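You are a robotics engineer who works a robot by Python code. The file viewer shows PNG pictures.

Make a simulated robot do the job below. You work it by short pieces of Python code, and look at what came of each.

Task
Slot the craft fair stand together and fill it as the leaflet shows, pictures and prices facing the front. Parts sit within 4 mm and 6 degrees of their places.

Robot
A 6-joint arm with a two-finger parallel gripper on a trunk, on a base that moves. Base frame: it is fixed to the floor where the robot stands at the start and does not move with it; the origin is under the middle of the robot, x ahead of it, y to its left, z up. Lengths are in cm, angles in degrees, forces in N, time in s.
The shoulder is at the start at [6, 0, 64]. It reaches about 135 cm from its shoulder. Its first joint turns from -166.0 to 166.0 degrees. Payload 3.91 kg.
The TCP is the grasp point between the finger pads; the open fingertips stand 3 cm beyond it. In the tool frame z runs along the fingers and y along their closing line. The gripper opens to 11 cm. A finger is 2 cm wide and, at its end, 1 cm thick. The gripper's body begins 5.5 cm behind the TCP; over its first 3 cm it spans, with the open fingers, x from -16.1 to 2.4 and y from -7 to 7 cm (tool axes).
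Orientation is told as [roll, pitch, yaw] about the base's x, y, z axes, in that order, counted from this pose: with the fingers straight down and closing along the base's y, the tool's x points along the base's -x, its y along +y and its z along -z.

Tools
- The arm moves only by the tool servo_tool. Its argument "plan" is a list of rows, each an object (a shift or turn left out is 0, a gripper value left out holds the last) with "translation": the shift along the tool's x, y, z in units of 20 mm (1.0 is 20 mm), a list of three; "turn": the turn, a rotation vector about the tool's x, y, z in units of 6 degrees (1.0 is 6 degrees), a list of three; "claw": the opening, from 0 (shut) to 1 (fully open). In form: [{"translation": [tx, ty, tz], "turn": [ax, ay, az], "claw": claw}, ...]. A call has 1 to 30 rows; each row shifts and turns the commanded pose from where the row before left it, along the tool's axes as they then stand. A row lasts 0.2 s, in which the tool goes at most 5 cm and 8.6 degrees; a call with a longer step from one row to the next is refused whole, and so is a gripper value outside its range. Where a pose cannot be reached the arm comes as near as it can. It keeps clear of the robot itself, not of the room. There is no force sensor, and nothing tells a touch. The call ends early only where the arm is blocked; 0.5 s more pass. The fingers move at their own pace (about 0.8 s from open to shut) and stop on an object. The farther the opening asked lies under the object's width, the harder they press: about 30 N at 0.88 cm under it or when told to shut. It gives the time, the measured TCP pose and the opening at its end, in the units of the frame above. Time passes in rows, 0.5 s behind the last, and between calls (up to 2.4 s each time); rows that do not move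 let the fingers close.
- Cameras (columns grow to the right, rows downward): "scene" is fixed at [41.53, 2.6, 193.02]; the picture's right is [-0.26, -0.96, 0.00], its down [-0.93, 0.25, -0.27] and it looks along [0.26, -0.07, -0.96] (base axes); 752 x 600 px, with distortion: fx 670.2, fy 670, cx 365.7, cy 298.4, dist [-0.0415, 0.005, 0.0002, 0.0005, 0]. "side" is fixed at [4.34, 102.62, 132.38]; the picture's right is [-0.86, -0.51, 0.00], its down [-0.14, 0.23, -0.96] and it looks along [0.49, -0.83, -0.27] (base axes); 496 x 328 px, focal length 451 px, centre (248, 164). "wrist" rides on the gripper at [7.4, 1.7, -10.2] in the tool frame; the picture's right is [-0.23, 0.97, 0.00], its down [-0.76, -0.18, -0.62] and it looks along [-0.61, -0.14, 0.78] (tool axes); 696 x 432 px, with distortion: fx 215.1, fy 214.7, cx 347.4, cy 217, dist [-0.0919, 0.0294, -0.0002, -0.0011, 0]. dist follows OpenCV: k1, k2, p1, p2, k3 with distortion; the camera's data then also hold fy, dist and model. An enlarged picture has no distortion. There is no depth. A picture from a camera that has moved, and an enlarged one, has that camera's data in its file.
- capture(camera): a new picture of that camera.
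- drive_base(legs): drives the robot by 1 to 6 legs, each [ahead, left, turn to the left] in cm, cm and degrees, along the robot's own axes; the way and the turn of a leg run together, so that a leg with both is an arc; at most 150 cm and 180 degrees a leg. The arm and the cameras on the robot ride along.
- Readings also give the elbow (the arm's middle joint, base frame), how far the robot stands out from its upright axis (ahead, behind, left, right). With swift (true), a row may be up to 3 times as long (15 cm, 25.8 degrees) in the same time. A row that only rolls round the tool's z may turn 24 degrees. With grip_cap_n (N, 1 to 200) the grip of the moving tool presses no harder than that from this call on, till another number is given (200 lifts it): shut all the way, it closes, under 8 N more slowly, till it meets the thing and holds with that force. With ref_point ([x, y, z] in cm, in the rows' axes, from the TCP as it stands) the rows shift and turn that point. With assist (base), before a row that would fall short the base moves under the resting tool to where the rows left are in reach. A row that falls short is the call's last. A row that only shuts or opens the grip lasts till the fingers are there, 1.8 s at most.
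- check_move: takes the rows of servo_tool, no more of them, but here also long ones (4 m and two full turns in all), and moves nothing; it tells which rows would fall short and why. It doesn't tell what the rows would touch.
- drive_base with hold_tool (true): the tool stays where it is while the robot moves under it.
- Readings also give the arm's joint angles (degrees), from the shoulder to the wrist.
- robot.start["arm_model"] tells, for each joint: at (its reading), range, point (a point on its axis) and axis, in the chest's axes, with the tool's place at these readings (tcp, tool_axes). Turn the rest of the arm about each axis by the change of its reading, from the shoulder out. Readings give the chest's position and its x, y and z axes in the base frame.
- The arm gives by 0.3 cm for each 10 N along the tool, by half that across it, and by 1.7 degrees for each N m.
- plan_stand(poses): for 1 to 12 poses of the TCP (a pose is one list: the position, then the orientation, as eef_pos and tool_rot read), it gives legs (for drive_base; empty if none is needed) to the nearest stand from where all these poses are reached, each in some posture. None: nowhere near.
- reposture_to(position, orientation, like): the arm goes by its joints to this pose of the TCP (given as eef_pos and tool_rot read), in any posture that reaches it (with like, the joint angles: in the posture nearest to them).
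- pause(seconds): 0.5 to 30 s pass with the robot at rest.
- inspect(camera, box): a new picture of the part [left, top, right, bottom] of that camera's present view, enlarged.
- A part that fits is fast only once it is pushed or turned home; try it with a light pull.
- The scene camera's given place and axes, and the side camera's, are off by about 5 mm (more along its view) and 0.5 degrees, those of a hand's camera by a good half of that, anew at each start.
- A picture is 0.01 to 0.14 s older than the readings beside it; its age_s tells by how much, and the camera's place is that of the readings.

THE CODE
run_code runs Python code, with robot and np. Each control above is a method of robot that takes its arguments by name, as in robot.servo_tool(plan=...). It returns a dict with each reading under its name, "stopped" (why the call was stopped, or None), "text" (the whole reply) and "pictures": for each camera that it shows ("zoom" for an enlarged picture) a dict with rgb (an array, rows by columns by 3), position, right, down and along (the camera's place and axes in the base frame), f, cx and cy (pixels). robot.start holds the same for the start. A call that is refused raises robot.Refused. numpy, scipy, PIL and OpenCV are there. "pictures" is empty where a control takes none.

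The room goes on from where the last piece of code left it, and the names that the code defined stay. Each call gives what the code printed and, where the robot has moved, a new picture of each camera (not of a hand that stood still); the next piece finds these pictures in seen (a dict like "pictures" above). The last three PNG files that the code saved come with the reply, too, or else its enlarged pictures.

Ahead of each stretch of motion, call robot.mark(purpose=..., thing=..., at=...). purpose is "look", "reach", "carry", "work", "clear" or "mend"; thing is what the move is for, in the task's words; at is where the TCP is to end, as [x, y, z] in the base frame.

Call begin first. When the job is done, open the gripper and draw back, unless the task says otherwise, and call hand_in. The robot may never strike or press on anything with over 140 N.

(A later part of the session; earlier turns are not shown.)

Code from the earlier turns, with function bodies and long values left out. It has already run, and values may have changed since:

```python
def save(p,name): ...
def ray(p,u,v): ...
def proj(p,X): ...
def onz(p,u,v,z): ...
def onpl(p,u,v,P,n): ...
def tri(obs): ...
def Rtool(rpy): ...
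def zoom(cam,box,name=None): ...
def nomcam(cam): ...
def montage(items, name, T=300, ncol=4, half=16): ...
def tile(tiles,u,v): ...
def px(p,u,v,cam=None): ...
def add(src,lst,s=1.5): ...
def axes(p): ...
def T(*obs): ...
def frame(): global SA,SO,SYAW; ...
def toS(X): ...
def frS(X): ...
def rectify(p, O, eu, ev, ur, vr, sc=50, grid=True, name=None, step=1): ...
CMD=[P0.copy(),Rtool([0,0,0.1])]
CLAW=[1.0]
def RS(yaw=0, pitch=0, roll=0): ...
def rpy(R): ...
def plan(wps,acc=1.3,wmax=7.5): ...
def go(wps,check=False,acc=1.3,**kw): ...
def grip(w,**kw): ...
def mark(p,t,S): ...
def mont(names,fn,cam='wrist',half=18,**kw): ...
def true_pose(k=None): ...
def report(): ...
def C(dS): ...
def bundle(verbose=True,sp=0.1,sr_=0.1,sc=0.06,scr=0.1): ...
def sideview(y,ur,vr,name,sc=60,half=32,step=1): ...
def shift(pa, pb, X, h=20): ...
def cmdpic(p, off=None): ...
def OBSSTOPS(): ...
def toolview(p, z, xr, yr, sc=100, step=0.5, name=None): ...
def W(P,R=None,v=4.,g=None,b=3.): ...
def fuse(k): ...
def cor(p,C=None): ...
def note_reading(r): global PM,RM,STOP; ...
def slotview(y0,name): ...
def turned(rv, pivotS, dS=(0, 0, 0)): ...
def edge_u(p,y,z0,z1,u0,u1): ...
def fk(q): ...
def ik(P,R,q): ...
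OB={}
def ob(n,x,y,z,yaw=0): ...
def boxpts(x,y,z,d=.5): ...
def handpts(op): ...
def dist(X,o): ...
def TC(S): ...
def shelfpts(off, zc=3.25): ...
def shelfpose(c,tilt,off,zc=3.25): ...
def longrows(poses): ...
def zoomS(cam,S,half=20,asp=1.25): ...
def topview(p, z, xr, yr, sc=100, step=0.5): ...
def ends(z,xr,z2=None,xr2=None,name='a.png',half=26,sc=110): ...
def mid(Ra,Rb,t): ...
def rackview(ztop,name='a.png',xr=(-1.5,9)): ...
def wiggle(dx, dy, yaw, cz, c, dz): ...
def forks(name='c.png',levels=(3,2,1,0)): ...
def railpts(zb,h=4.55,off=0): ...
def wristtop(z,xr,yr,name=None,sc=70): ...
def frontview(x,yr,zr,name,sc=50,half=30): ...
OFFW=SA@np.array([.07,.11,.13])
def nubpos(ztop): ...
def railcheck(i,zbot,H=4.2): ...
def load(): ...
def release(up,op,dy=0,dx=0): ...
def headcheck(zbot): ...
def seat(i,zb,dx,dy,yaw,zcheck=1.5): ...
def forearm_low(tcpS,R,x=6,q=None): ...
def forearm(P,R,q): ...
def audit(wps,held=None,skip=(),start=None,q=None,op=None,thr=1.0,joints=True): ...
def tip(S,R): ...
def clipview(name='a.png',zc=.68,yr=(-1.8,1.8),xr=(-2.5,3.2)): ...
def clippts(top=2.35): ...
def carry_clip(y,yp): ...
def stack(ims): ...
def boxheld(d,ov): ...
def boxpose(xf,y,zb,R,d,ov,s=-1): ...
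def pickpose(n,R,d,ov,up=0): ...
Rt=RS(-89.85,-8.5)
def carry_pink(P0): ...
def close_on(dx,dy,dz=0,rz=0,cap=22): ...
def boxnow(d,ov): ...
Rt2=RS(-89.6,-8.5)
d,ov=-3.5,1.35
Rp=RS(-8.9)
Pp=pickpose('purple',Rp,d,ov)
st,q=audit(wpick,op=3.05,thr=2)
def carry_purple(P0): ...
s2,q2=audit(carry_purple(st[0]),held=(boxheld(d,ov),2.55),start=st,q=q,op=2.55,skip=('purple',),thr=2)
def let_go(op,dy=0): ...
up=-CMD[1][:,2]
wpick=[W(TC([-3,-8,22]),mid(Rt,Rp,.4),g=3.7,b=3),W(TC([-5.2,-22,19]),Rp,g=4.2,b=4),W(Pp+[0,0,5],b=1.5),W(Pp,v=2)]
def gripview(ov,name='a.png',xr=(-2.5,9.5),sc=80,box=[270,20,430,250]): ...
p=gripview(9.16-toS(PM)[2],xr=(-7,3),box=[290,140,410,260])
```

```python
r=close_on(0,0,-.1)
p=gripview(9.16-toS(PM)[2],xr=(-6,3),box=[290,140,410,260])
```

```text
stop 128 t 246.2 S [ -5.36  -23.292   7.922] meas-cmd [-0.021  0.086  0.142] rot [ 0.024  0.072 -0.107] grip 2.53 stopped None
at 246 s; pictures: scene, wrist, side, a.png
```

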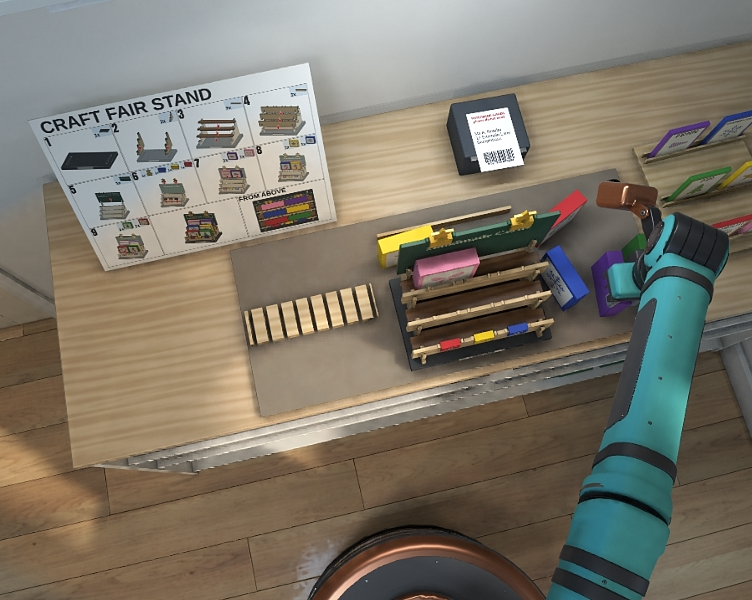

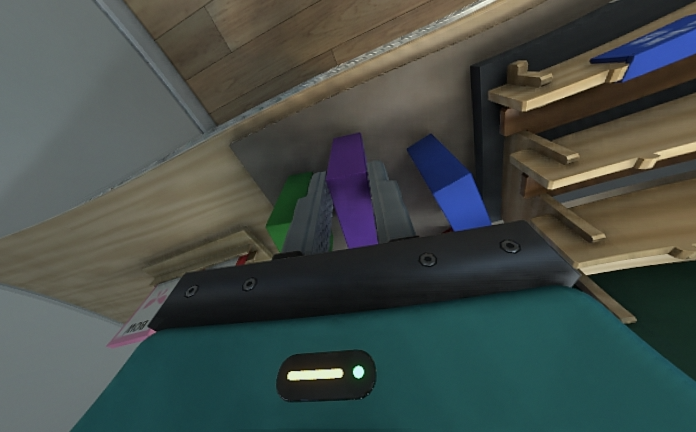

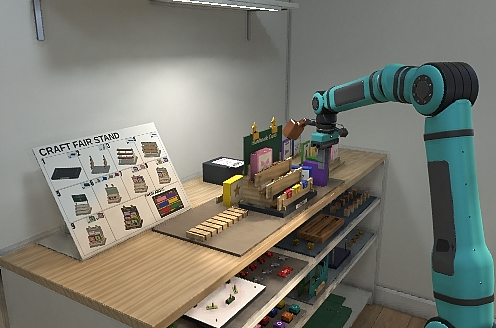

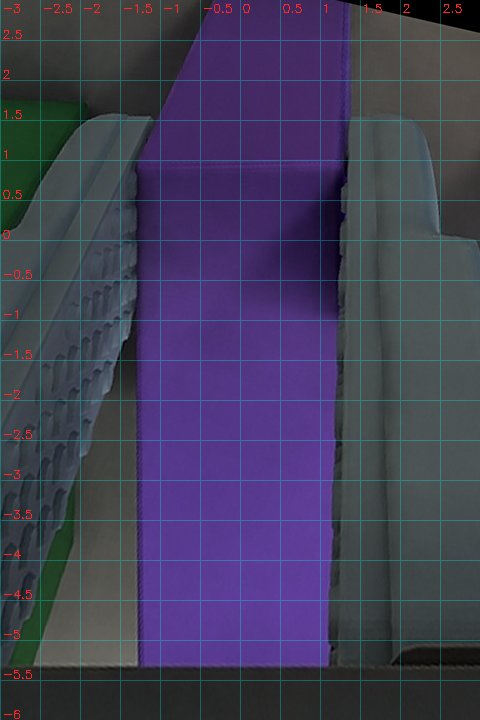

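```python
d,ov=-3.62,1.25
del OB['purple']
mark('carry','purple box',[2.65,-1.2,17.55])
P0=CMD[0]
w=[W(P0+[0,0,3],v=1.3,b=1),W(P0+SA@np.array([0,0,14.5]),mid(Rp,Rt,.3),v=3.5,b=4),W(TC([-2,-10,23]),mid(Rp,Rt,.85),v=3.5,b=3),W(boxpose(1.7,-5.2,13.2,Rt2,d,ov),Rt2,v=3.5,b=1.5),W(boxpose(2.6,-4.95,12.6,Rt2,d,ov),v=2,b=.6),W(boxpose(2.68,-4.88,11.3,Rt2,d,ov),v=1.2)]
_=audit(w,held=(boxheld(d,ov),2.55),thr=1.5,joints=False)
r=go(w);X=boxnow(d,ov)
p=gripview(ov,xr=(-6,3),box=[290,140,410,260])
p=zoomS('side',[3,-3,15],half=28,asp=1.3);save(p['rgb'],'b.png')
a=wristtop(15.75,(1,7),(-1.5,11),'c.png',sc=80)
```

```text
19 rows; near: [('held/mat', -0.01, 0.0), ('held/forkR3a', 0.21, 18.3), ('held/ppink', 0.41, 19.0), ('f+/header', 0.46, 19.0), ('held/header', 0.51, 19.0), ('held/rail2', 0.57, 19.0), ('held/table', 0.61, 0.0), ('held/forkR3c', 0.84, 19.0), ('held/forkR3b', 1.13, 19.0), ('held/pstarR', 1.37, 18.0)]
stop 129 t 250.6 S [ 2.302 -1.384 21.067] meas-cmd [-0.11  -0.023  0.118] rot [-0.039  0.142 -0.276] grip 2.53 stopped None
top   [[1.3, -9.61, 19.16], [1.28, -0.41, 19.15], [3.85, -9.6, 19.54], [3.83, -0.4, 19.52]]
bottom [[2.45, -9.62, 11.3], [2.43, -0.42, 11.28], [5.01, -9.61, 11.67], [4.99, -0.41, 11.66]]
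at 251 s; pictures: scene, wrist, side, a.png, b.png, c.png
```

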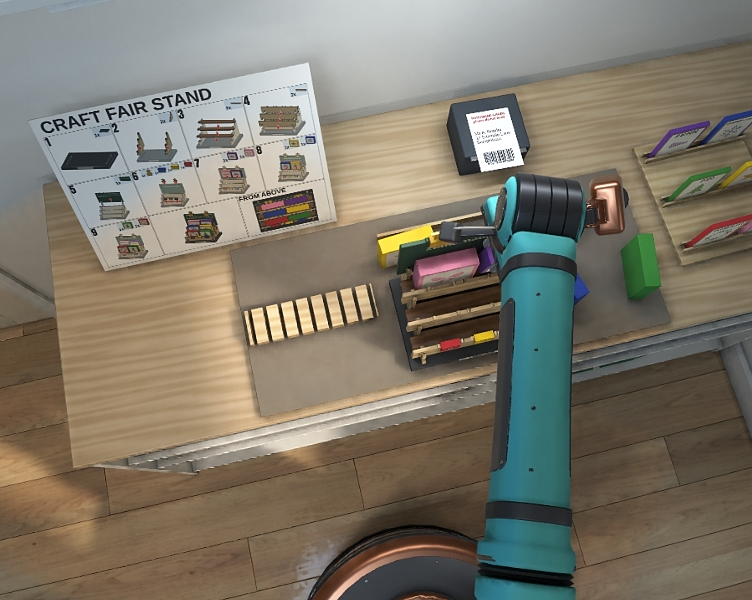

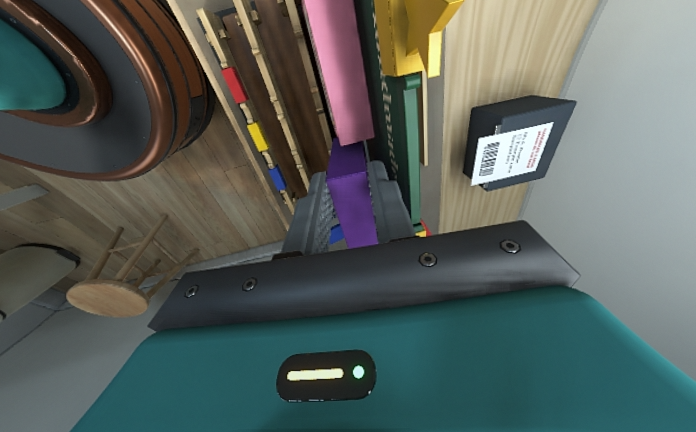

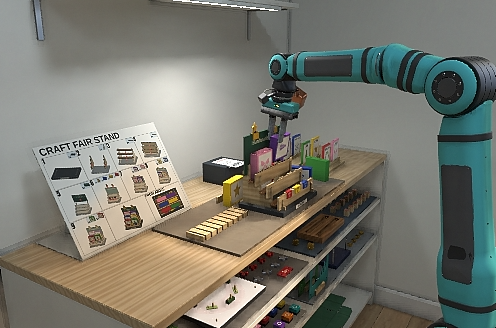

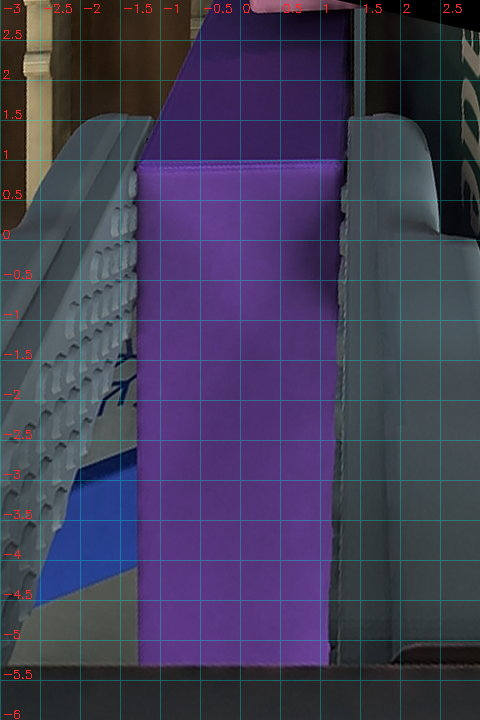

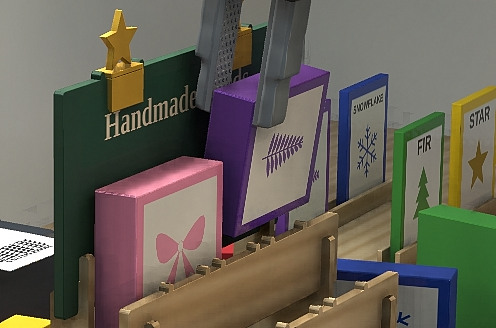

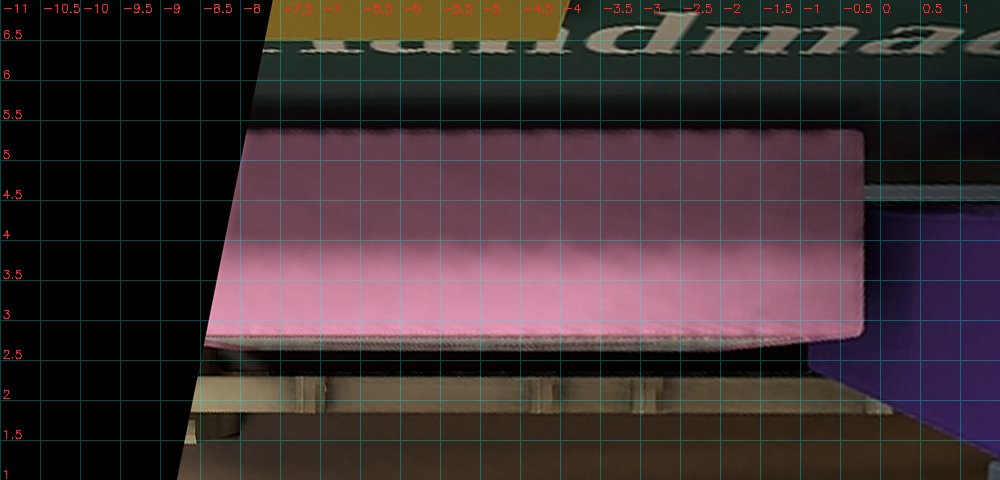

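```python
w3=[W(boxpose(2.82,-4.72,10.75,Rt2,d,ov),Rt2,v=.7,b=.2),W(boxpose(2.93,-4.72,8.3,Rt2,d,ov),v=1.1,b=.2),W(boxpose(2.94,-4.72,7.72,Rt2,d,ov),v=.4)]
r=go(w3);X=boxnow(d,ov);print(load())
p=zoomS('side',[3,-2,14],half=28,asp=1.3);save(p['rgb'],'b.png')
p=zoom('wrist',[230,0,480,230]);save(p['rgb'],'c.png')
p=gripview(ov,xr=(-6,3),box=[290,140,410,260])
```

```text
stop 130 t 252.0 S [ 2.694 -1.245 17.588] meas-cmd [ 0.022 -0.044  0.22 ] rot [ 0.015  0.192 -0.258] grip 2.53 stopped None
top   [[1.69, -9.47, 15.68], [1.67, -0.27, 15.67], [4.24, -9.46, 16.05], [4.22, -0.26, 16.04]]
bottom [[2.84, -9.47, 7.81], [2.82, -0.27, 7.8], [5.39, -9.47, 8.18], [5.37, -0.27, 8.18]]
(np.float64(0.08991460715344601), array([ 0.015,  0.192, -0.258]))
at 252 s; pictures: scene, wrist, side, b.png, c.png, a.png
```

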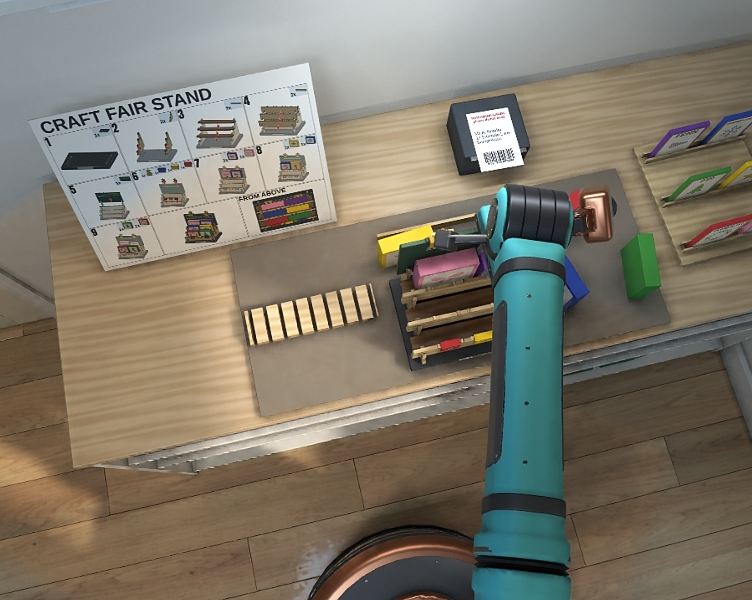

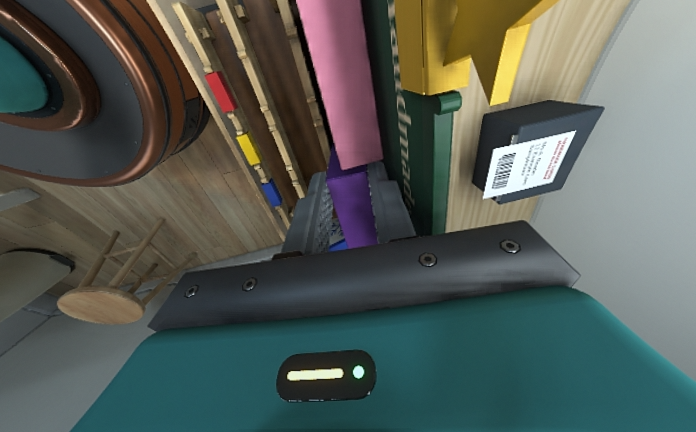

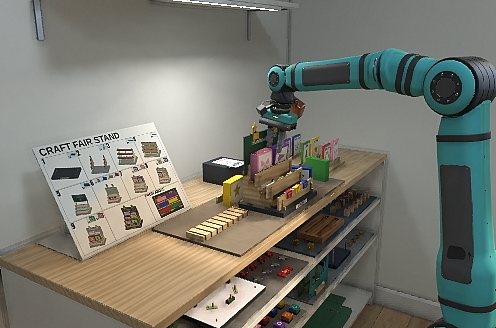

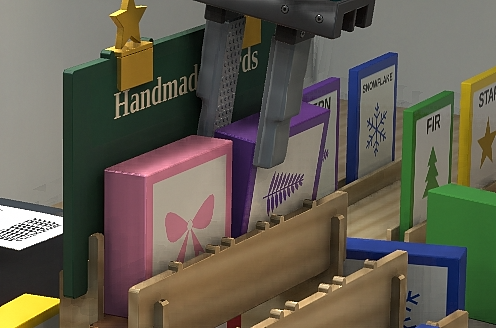

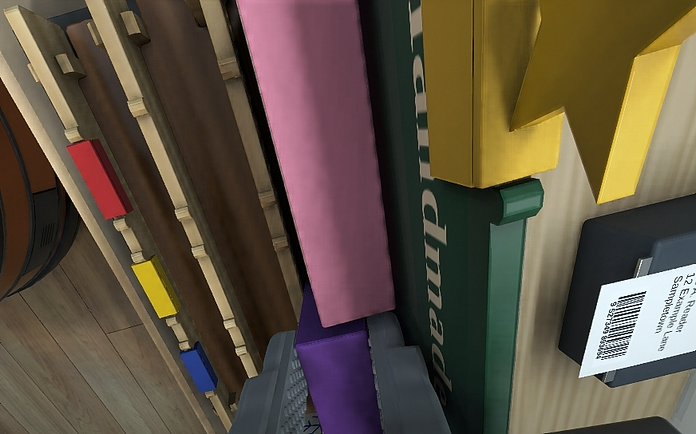

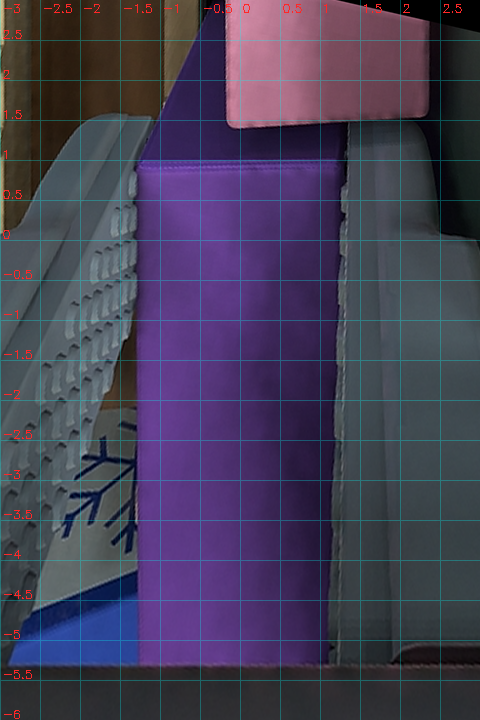

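```python
d,ov=1.5,1.35
Rp=RS(-164.5);Pp=pickpose('blue',Rp,d,ov);print(toS(Pp+OFFW))
up=-CMD[1][:,2];P1=CMD[0]-CMD[1][:,1]*.18
def pick_blue(P1):
    return [W(P1+up*1.8,v=.55,b=.5),W(P1+up*4+SA@np.array([-.8,0,0]),v=2,b=1),W(TC([-4,-6,24]),mid(Rt,Rp,.3),v=3.5,b=3),W(TC([-4,-17.5,22]),Rp,g=3.9,b=3),W(Pp+SA@np.array([-.4,-.3,6]),v=3,b=1.5),W(Pp,v=1.8)]
st,q=audit(pick_blue(P1),op=3.05,thr=2,start=(P1,CMD[1]))
ob('ppurple',(2.85,5.45),(-9.47,-.27),(7.8,15.75))
print('with purple');_=audit(pick_blue(P1)[2:],op=3.05,thr=2,start=(P1+up*4+SA@np.array([-.8,0,0]),CMD[1]))
Rm=RS(-89.65,-4)
def carry_blue(P0):
    return [W(P0+[0,0,3],v=1.3,b=1),W(P0+SA@np.array([-.8,-.6,11.8]),v=3,b=2.5),W(TC([-6,-12,20.5]),mid(Rp,Rm,.55),v=3.5,b=3),W(boxpose(-3,2.5,10,Rm,d,ov),Rm,v=3.5,b=2.5),W(boxpose(-1.42,4.75,9.6,Rm,d,ov),v=2.2,b=.6),W(boxpose(-1.3,4.75,8.3,Rm,d,ov),v=1.2)]
s2,q2=audit(carry_blue(st[0]),held=(boxheld(d,ov),2.55),start=st,q=q,op=2.55,skip=('blue',),thr=2)
s3,q3=audit([W(boxpose(-1.2,4.8,4.8,Rm,d,ov),v=1)],held=(boxheld(d,ov),2.55),start=s2,q=q2,op=2.55,skip=('blue',),thr=1.)
```

```text
[ -0.557 -16.298   7.81 ]
23 rows; near: [('f+/header', 0.13, 0.0), ('f+/ppink', 0.23, 1.7), ('body/pstarRp', 0.59, 2.7), ('f-/blue', 0.6, 21.7), ('box/pstarRp', 0.65, 0.0), ('f+/blue', 0.65, 23.0), ('f-/rail1', 1.14, 23.0), ('f-/ppink', 1.33, 0.0), ('f+/hnub1', 1.49, 0.0), ('body/hnub1', 1.67, 0.0), ('f-/sh1t', 1.77, 23.0), ('body/pstarR', 1.84, 0.0)]
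  q end [ 34.  11.   0.  95.   0.  74. 133.] min [22.  1.  0. 85.  0. 74. 69.] max [ 35.  11.   0.  95.   3.  88. 133.] maxstep [2. 1. 0. 2. 0. 3. 6.]
with purple
19 rows; near: [('f-/blue', 0.61, 17.7), ('f+/blue', 0.65, 19.0), ('f-/rail1', 1.14, 19.0), ('f+/header', 1.58, 0.0), ('f-/sh1t', 1.77, 19.0)]
  q end [ 34.  11.   0.  95.   0.  74. 133.] min [22.  1.  0. 85.  0. 74. 69.] max [ 35.  11.   0.  95.   3.  87. 133.] maxstep [2. 1. 0. 2. 0. 3. 6.]
21 rows; near: [('held/rail2', -0.3, 8.0), ('held/mat', -0.01, 0.0), ('held/forkL2a', 0.33, 20.7), ('held/table', 0.61, 0.0), ('held/rail1', 0.62, 21.0), ('held/forkL2c', 0.73, 21.0), ('f+/ppink', 0.98, 21.0), ('held/forkR2a', 1.05, 8.7), ('held/forkL2b', 1.17, 21.0), ('held/base', 1.24, 1.3), ('body/pstarLp', 1.24, 21.0), ('held/sh2', 1.32, 21.0)]
  q end [18.  1.  0. 96.  1. 79. 73.] min [18. -0.  0. 85.  0. 74. 71.] max [ 34.  11.   0.  96.   1.  86. 133.] maxstep [2. 1. 0. 3. 0. 3. 6.]
4 rows; near: [('held/sh1', -0.0, 4.0), ('held/sh1t', 0.02, 4.0), ('held/rail1', 0.27, 3.7), ('held/forkL2a', 0.28, 4.0), ('held/forkL1b', 0.3, 3.7), ('held/rail2', 0.42, 2.3), ('held/forkL2c', 0.45, 4.0), ('held/forkL1c', 0.52, 3.7), ('f+/ppink', 0.56, 4.0), ('held/notchL1', 0.68, 4.0), ('body/pstarL', 0.77, 4.0), ('f+/rail2', 0.83, 4.0)]
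  q end [ 18.   1.   0. 100.   1.  75.  73.] min [18.  1.  0. 96.  1. 75. 73.] max [ 18.   1.   0. 100.   1.  79.  73.] maxstep [0. 0. 0. 1. 0. 1. 0.]
at 252 s; pictures: none, as the robot has not moved
```

```python
def carry_blue(P0):
    return [W(P0+[0,0,3],v=1.3,b=1),W(P0+SA@np.array([-1.2,-.8,13.8]),v=3,b=3),W(TC([-7,-13,22]),mid(Rp,Rm,.5),v=3.5,b=3),W(boxpose(-3.5,2.,10.5,Rm,d,ov),Rm,v=3.5,b=2.5),W(boxpose(-1.45,4.72,9.7,Rm,d,ov),v=2.2,b=.6),W(boxpose(-1.3,4.72,8.3,Rm,d,ov),v=1.2)]
s2,q2=audit(carry_blue(st[0]),held=(boxheld(d,ov),2.55),start=st,q=q,op=2.55,skip=('blue',),thr=2)
mark('clear','purple box',[1.3,-1.2,21.4])
r=let_go(3.05,-.18)
w=pick_blue(CMD[0])
r=go(w[:2])
a=wristtop(15.75,(1,7),(-10,5),'a.png',sc=70)
p=zoomS('side',[3,-2,14],half=28,asp=1.3);save(p['rgb'],'b.png')
```

```text
22 rows; near: [('held/mat', -0.01, 0.0), ('held/forkL2a', 0.36, 21.0), ('held/rail2', 0.48, 22.0), ('held/table', 0.61, 0.0), ('held/rail1', 0.62, 22.0), ('held/forkL2c', 0.75, 22.0), ('f+/ppink', 0.98, 22.0), ('held/forkL2b', 1.18, 22.0), ('held/base', 1.24, 1.3), ('body/pstarLp', 1.24, 22.0), ('held/sh2', 1.32, 22.0), ('held/ppink', 1.53, 22.0)]
  q end [18.  1.  0. 96.  1. 79. 73.] min [18. -0.  0. 84.  0. 74. 71.] max [ 34.  11.   0.  96.   1.  87. 133.] maxstep [2. 1. 0. 3. 0. 3. 6.]
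stop 131 t 252.5 S [ 2.504 -1.296 17.338] meas-cmd [ 0.01  -0.094 -0.003] rot [ 0.017  0.232 -0.304] grip 3.03 stopped None
stop 132 t 254.5 S [ 1.047 -1.133 21.264] meas-cmd [-0.056  0.07  -0.033] rot [-0.001  0.195 -0.298] grip 3.03 stopped None
at 254 s; pictures: scene, wrist, side, a.png, b.png
```

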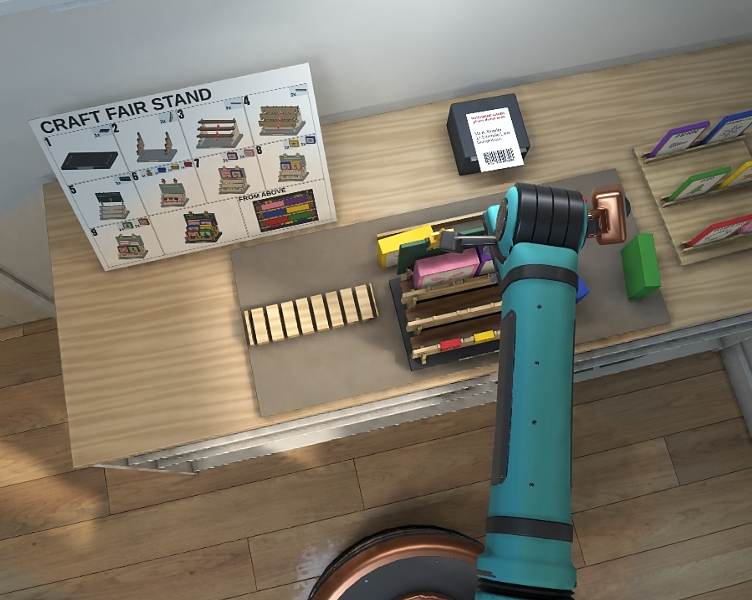

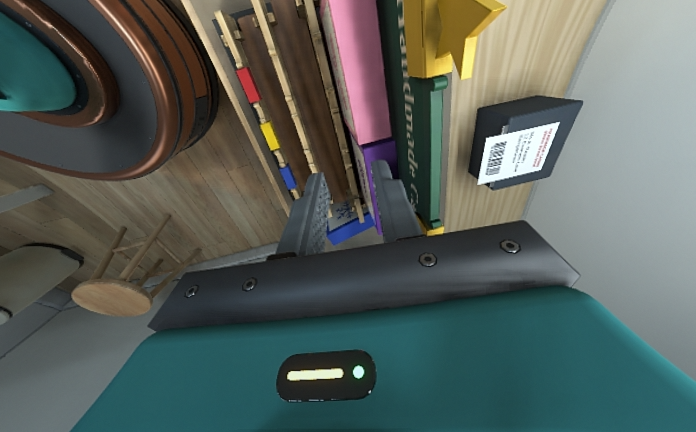

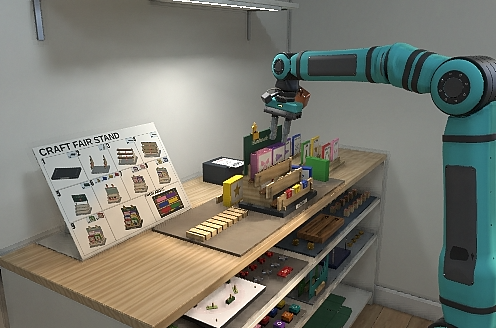

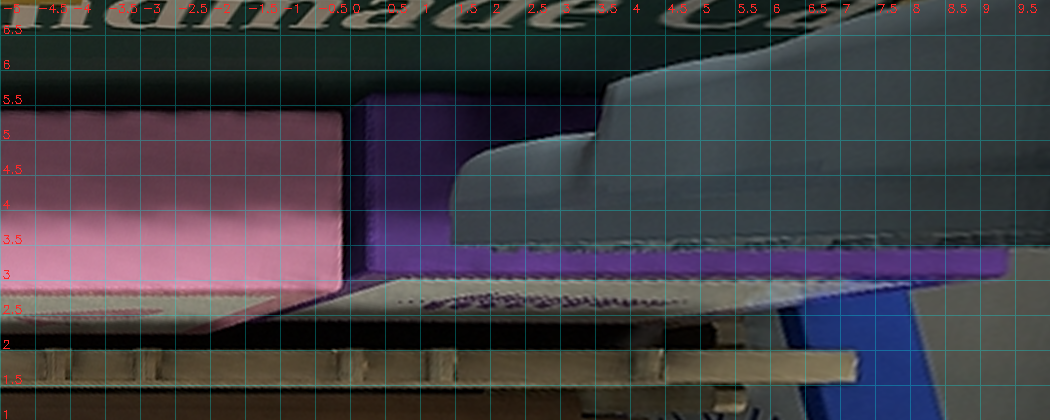

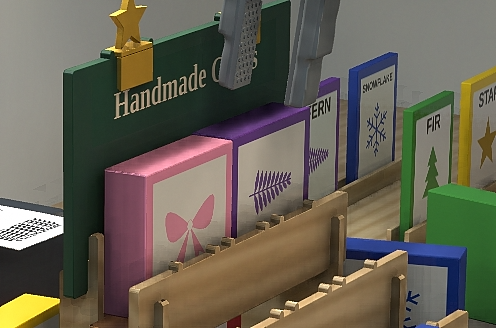

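```python
p=zoom('scene',[248,180,324,240]);im=p['rgb'];print(im.shape);save(im,'a.png');LF=im.copy();print(OB['base'])
```

```text
(599, 752, 3)
(array([ 0.  ,  0.  , -0.89]), array([ 8.  , 12.2 ,  0.89]), 0)
at 254 s; pictures: a.png
```

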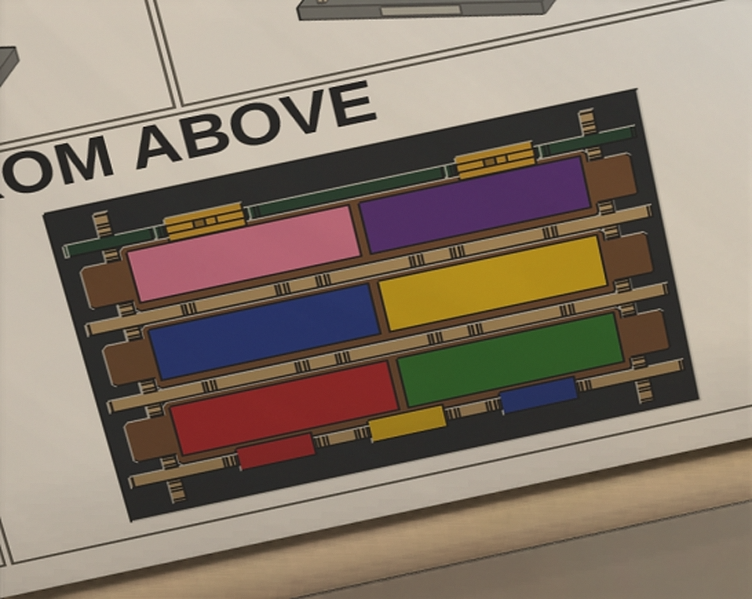

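```python
import cv2
src=np.float32([[44.5,213.5],[637,90],[699,398.5],[131,520.5]]);sc=45
dst=np.float32([[1,1],[25.4,1],[25.4,17],[1,17]])*sc
H=cv2.getPerspectiveTransform(src,dst);o=cv2.warpPerspective(LF,H,(int(26.4*sc),int(18*sc)),flags=cv2.INTER_CUBIC)
o2=o.copy()
for x in range(-8,9,2): cv2.line(o2,(0,int((9-x)*sc)),(o2.shape[1],int((9-x)*sc)),(0,255,255),1)
for y in(-9.6,-4.8,0,4.8,9.6): cv2.line(o2,(int((13.2-y)*sc),0),(int((13.2-y)*sc),o2.shape[0]),(0,255,255),1)
save(o2,'a.png')
for n,(x,y) in dict(pink=(4,4.8),purple=(4,-4.8),blue=(0,4.8),yellow=(0,-4.8),red=(-4,4.8),green=(-4,-4.8)).items():
    u,v=int((13.2-y)*sc),int((9-x)*sc);c=o[v,u].astype(float);m=(np.abs(o.astype(float)-c).max(2)<22).astype(np.uint8)
    k,l=cv2.connectedComponents(m);mm=l==l[v,u]
    vs=np.where(mm[:,u-60:u+60].mean(1)>.5)[0];us=np.where(mm[v-20:v+20].mean(0)>.5)[0]
    print(n,'x',(9-vs[[-1,0]]/sc).round(2),round(9-vs[[0,-1]].mean()/sc,2),'y',(13.2-us[[-1,0]]/sc).round(2),round(13.2-us[[0,-1]].mean()/sc,2))
```

```text
pink x [2.89 5.31] 4.1 y [0.36 9.38] 4.87
purple x [2.89 5.33] 4.11 y [-9.29 -0.2 ] -4.74
blue x [-1.16  1.31] 0.08 y [0.33 9.38] 4.86
yellow x [-1.13  1.31] 0.09 y [-9.29 -0.22] -4.76
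red x [-5.16 -2.73] -3.94 y [0.33 9.36] 4.84
green x [-5.18 -2.71] -3.94 y [-9.33 -0.22] -4.78
at 254 s; pictures: a.png
```

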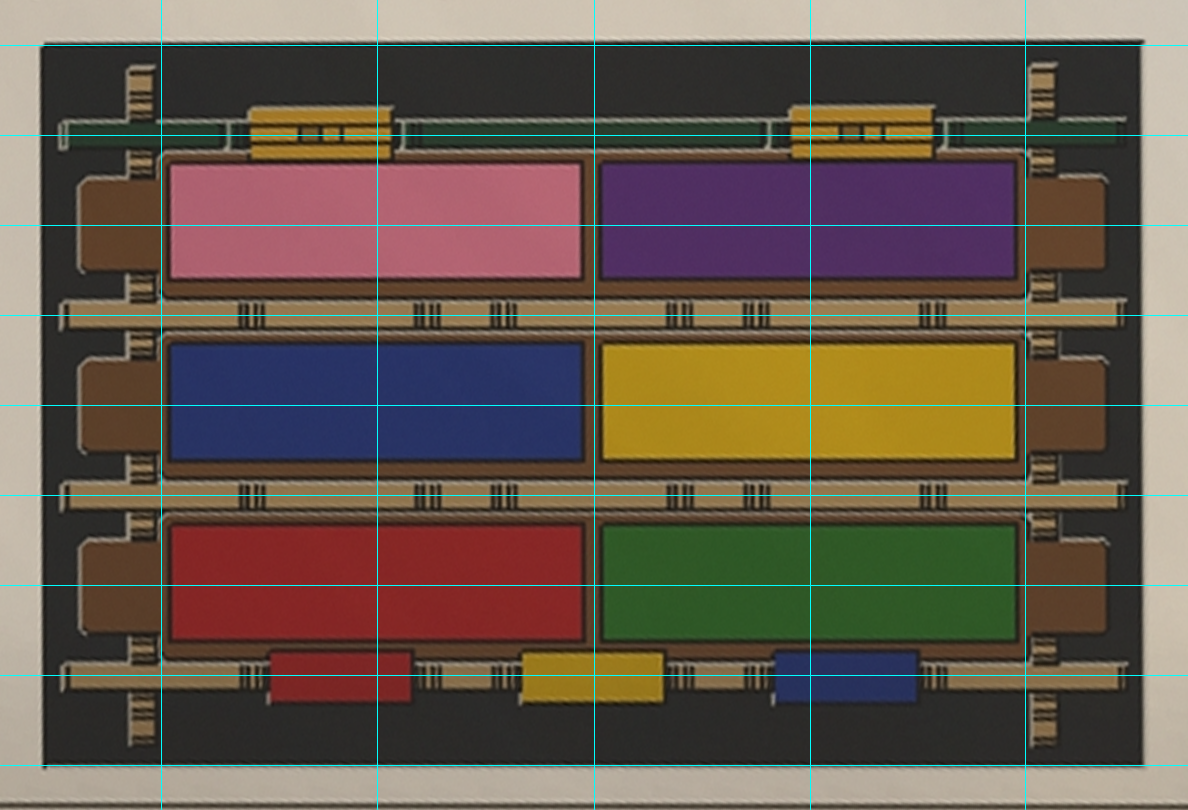

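```python
ob('ppurple',(3.03,5.62),(-9.45,-.25),(7.8,15.75))
mark('reach','blue box',toS(Pp+OFFW))
r=go(w[2:])
p=gripview(9.16-toS(PM)[2],xr=(-4,7.5))
```

```text
stop 133 t 258.7 S [ -0.585 -16.314   7.53 ] meas-cmd [ 0.043  0.094 -0.15 ] rot [-0.081  0.347 -0.297] grip 3.95 stopped None
at 259 s; pictures: scene, wrist, side, a.png
```

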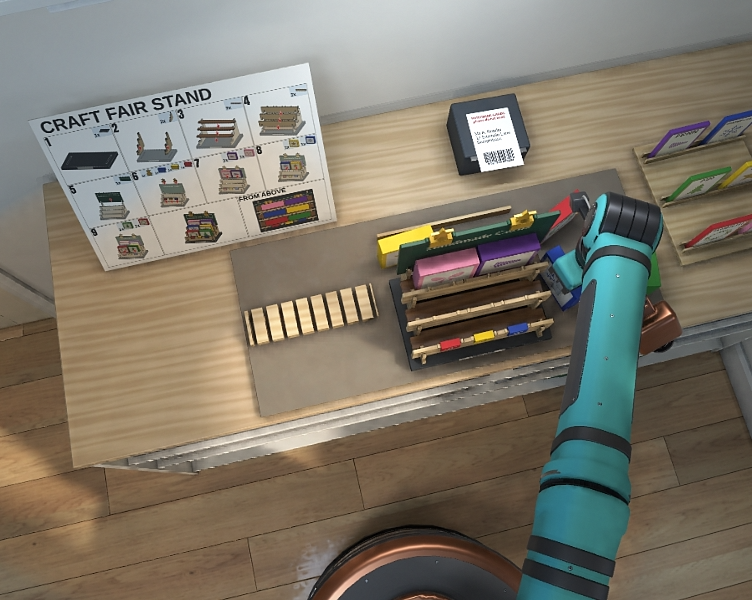

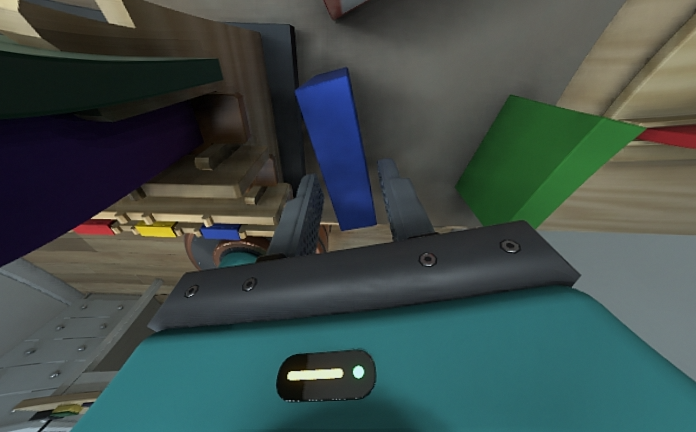

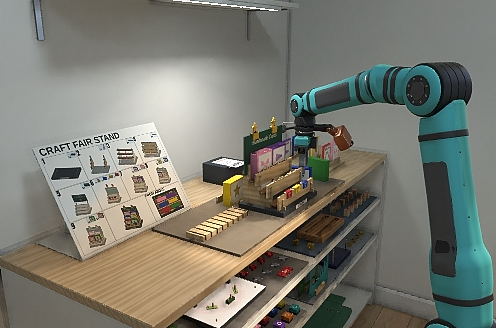

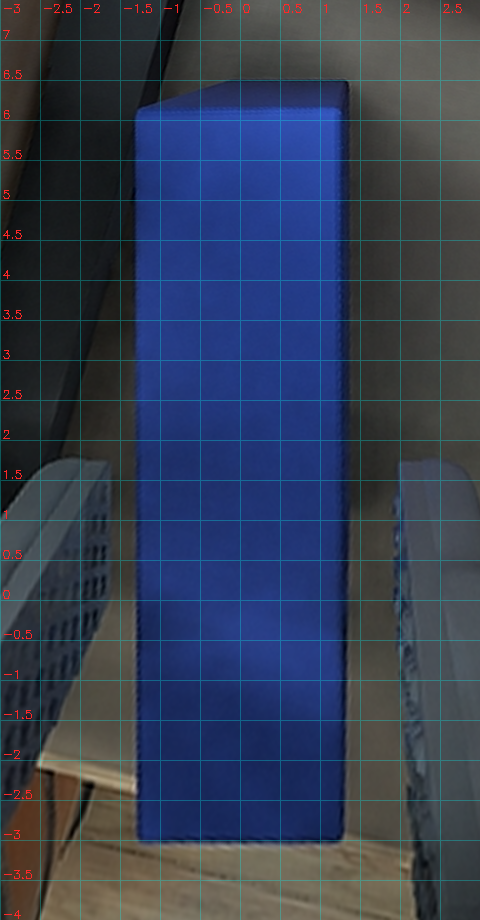

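```python
r=close_on(0,0,-.2)
p=gripview(9.16-toS(PM)[2],xr=(-4,7.5))
```

```text
stop 134 t 259.6 S [ -0.591 -16.238   7.768] meas-cmd [ 0.037  0.17  -0.112] rot [-0.104 -0.061 -0.289] grip 2.53 stopped None
at 260 s; pictures: scene, wrist, side, a.png
```

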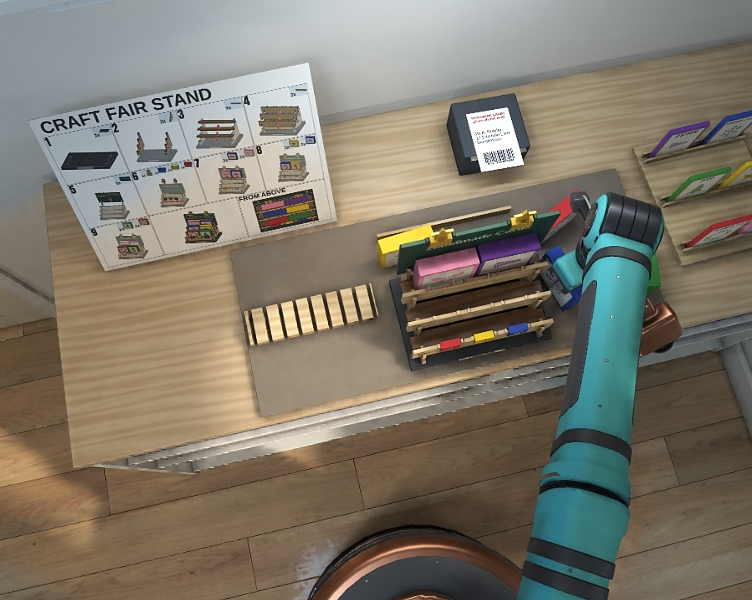

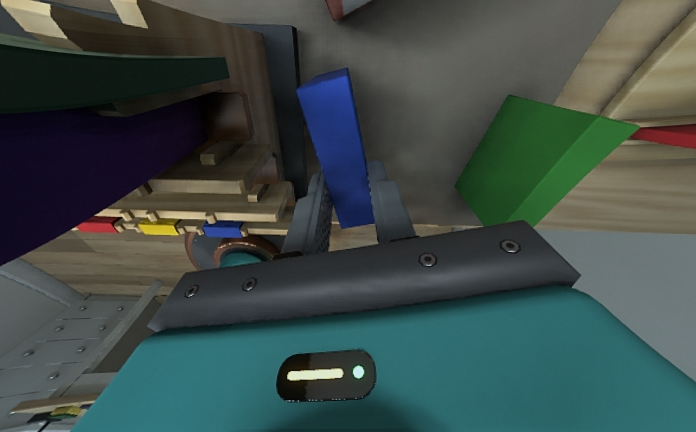

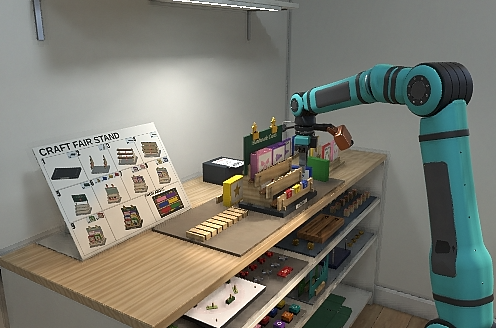

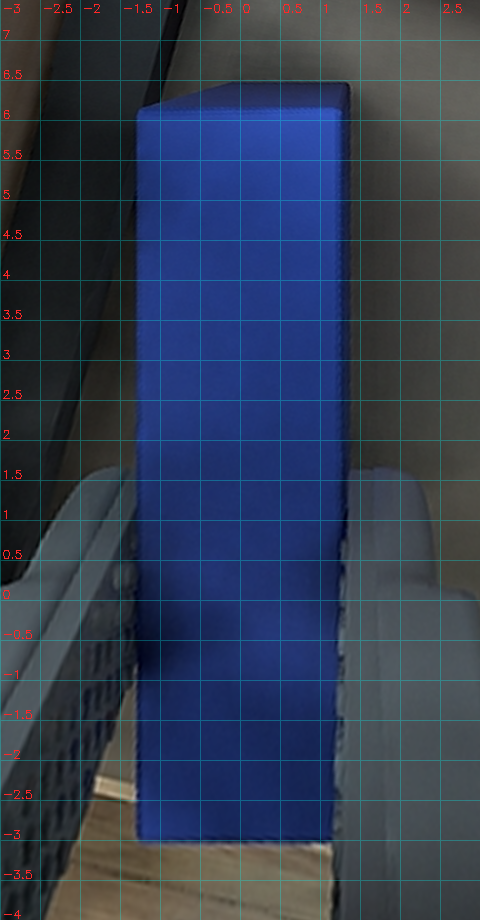

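```python
d,ov=1.56,1.39
del OB['blue']
mark('carry','blue box',[-.55,3.25,14.4])
w=carry_blue(CMD[0]);_=audit(w,held=(boxheld(d,ov),2.55),thr=1.3,joints=False)
r=go(w);X=boxnow(d,ov)
p=gripview(ov,xr=(-4,7.5))
p=zoomS('side',[0,4,11],half=28,asp=1.3);save(p['rgb'],'b.png')
a=wristtop(7.42,(-3.5,3),(-6,13),'c.png',sc=60)
```

```text
22 rows; near: [('held/mat', 0.23, 0.0), ('held/forkL2a', 0.36, 21.0), ('held/rail2', 0.48, 22.0), ('held/rail1', 0.62, 22.0), ('held/forkL2c', 0.75, 22.0), ('held/table', 0.85, 0.0), ('f+/ppink', 0.98, 22.0), ('held/forkL2b', 1.18, 22.0), ('held/base', 1.22, 0.0), ('body/pstarLp', 1.24, 22.0)]
stop 135 t 264.3 S [-0.851  3.367 17.94 ] meas-cmd [-0.095  0.309  0.144] rot [-0.061  0.06  -0.368] grip 2.52 stopped None
top   [[-2.03, 0.32, 16.25], [-2.03, 9.52, 16.24], [0.55, 0.32, 16.43], [0.55, 9.52, 16.41]]
bottom [[-1.48, 0.31, 8.32], [-1.48, 9.51, 8.3], [1.09, 0.31, 8.5], [1.1, 9.51, 8.48]]
at 264 s; pictures: scene, wrist, side, a.png, b.png, c.png
```

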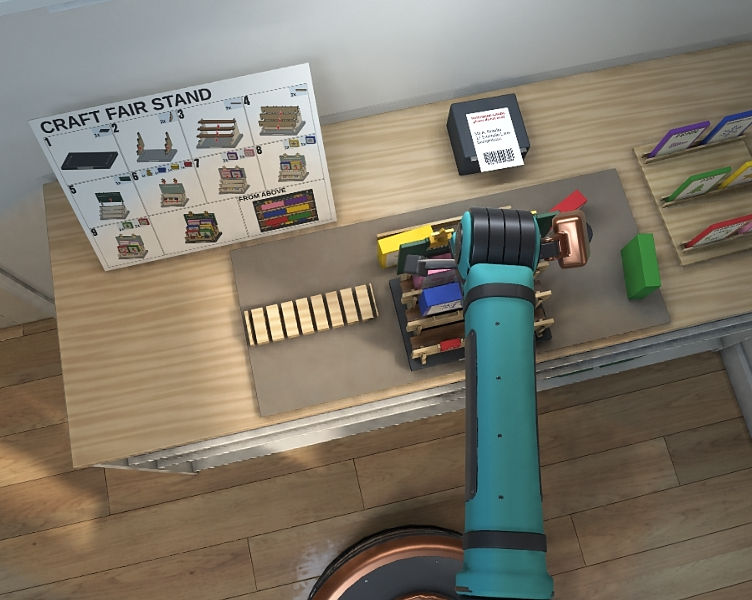

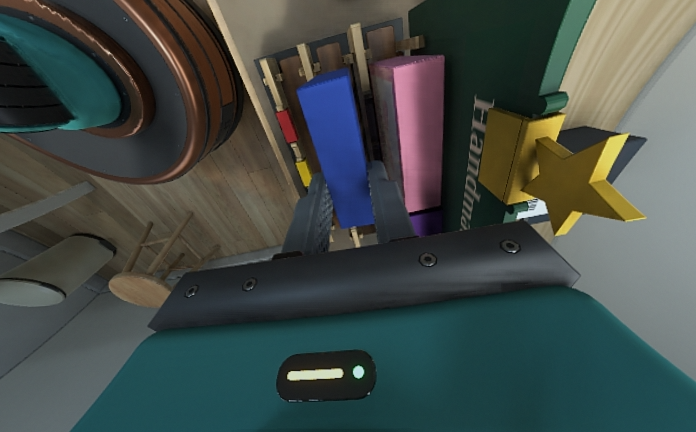

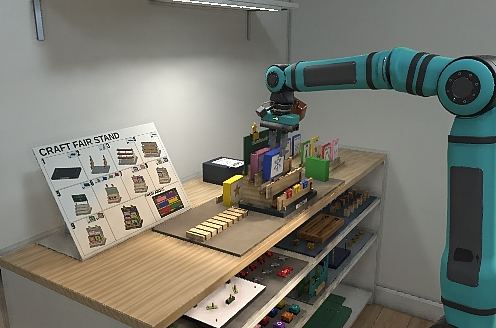

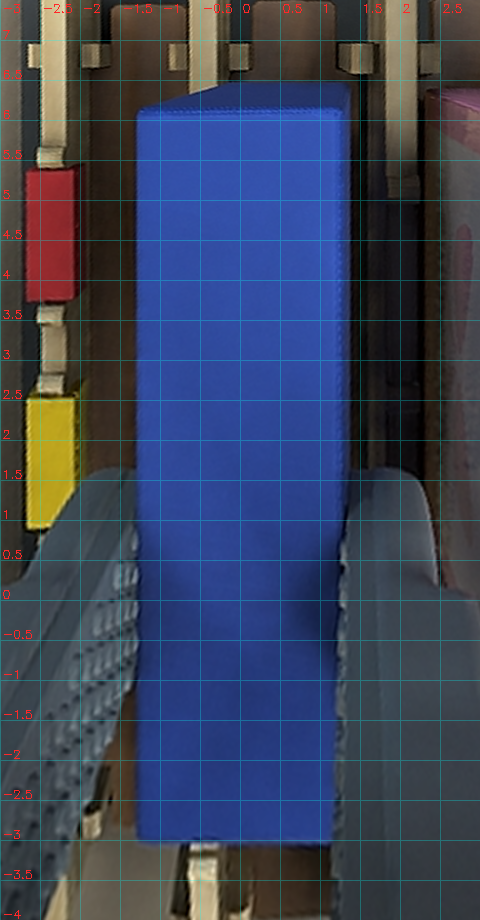

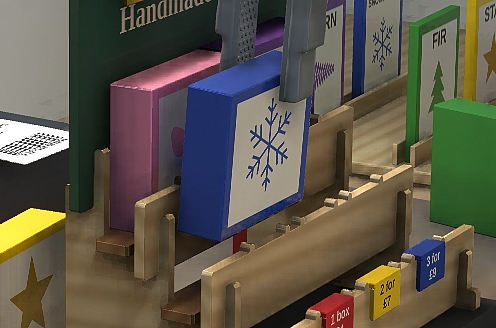

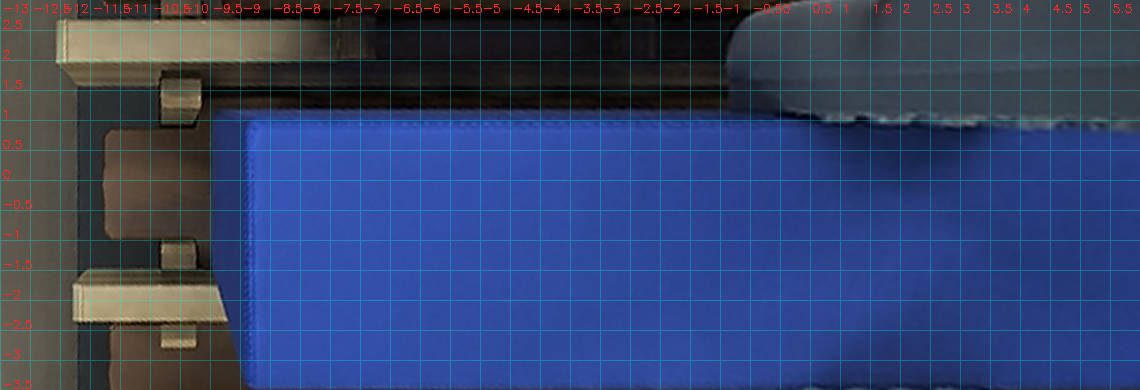

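```python
w3=[W(boxpose(-1.22,4.68,7.7,Rm,d,ov),v=.8,b=.3),W(boxpose(-1.13,4.7,5.3,Rm,d,ov),v=1.1,b=.2),W(boxpose(-1.13,4.7,4.72,Rm,d,ov),v=.4)]
_=audit(w3,held=(boxheld(d,ov),2.55),thr=.7,joints=False)
r=go(w3);X=boxnow(d,ov);print(load())
p=zoomS('side',[0,4,10],half=28,asp=1.3);save(p['rgb'],'b.png')
p=gripview(ov,xr=(-4,7.5))
```

```text
5 rows; near: [('held/sh1', -0.08, 5.0), ('held/sh1t', -0.06, 5.0), ('held/rail1', 0.33, 5.0), ('held/rail2', 0.34, 2.3), ('held/forkL2a', 0.36, 0.0), ('held/forkL1b', 0.4, 2.7), ('held/forkL2c', 0.47, 3.7), ('f+/ppink', 0.49, 3.7), ('held/forkL1c', 0.63, 5.0), ('held/notchL1', 0.66, 5.0), ('f+/rail2', 0.7, 5.0)]
stop 136 t 265.8 S [-0.572  3.211 14.368] meas-cmd [0.013 0.174 0.152] rot [ 0.041  0.078 -0.461] grip 2.52 stopped None
top   [[-1.76, 0.17, 12.67], [-1.74, 9.37, 12.68], [0.82, 0.17, 12.85], [0.84, 9.37, 12.85]]
bottom [[-1.21, 0.18, 4.74], [-1.19, 9.38, 4.74], [1.36, 0.17, 4.92], [1.38, 9.37, 4.92]]
(np.float64(0.02205380982729821), array([ 0.041,  0.078, -0.461]))
at 266 s; pictures: scene, wrist, side, b.png, a.png
```

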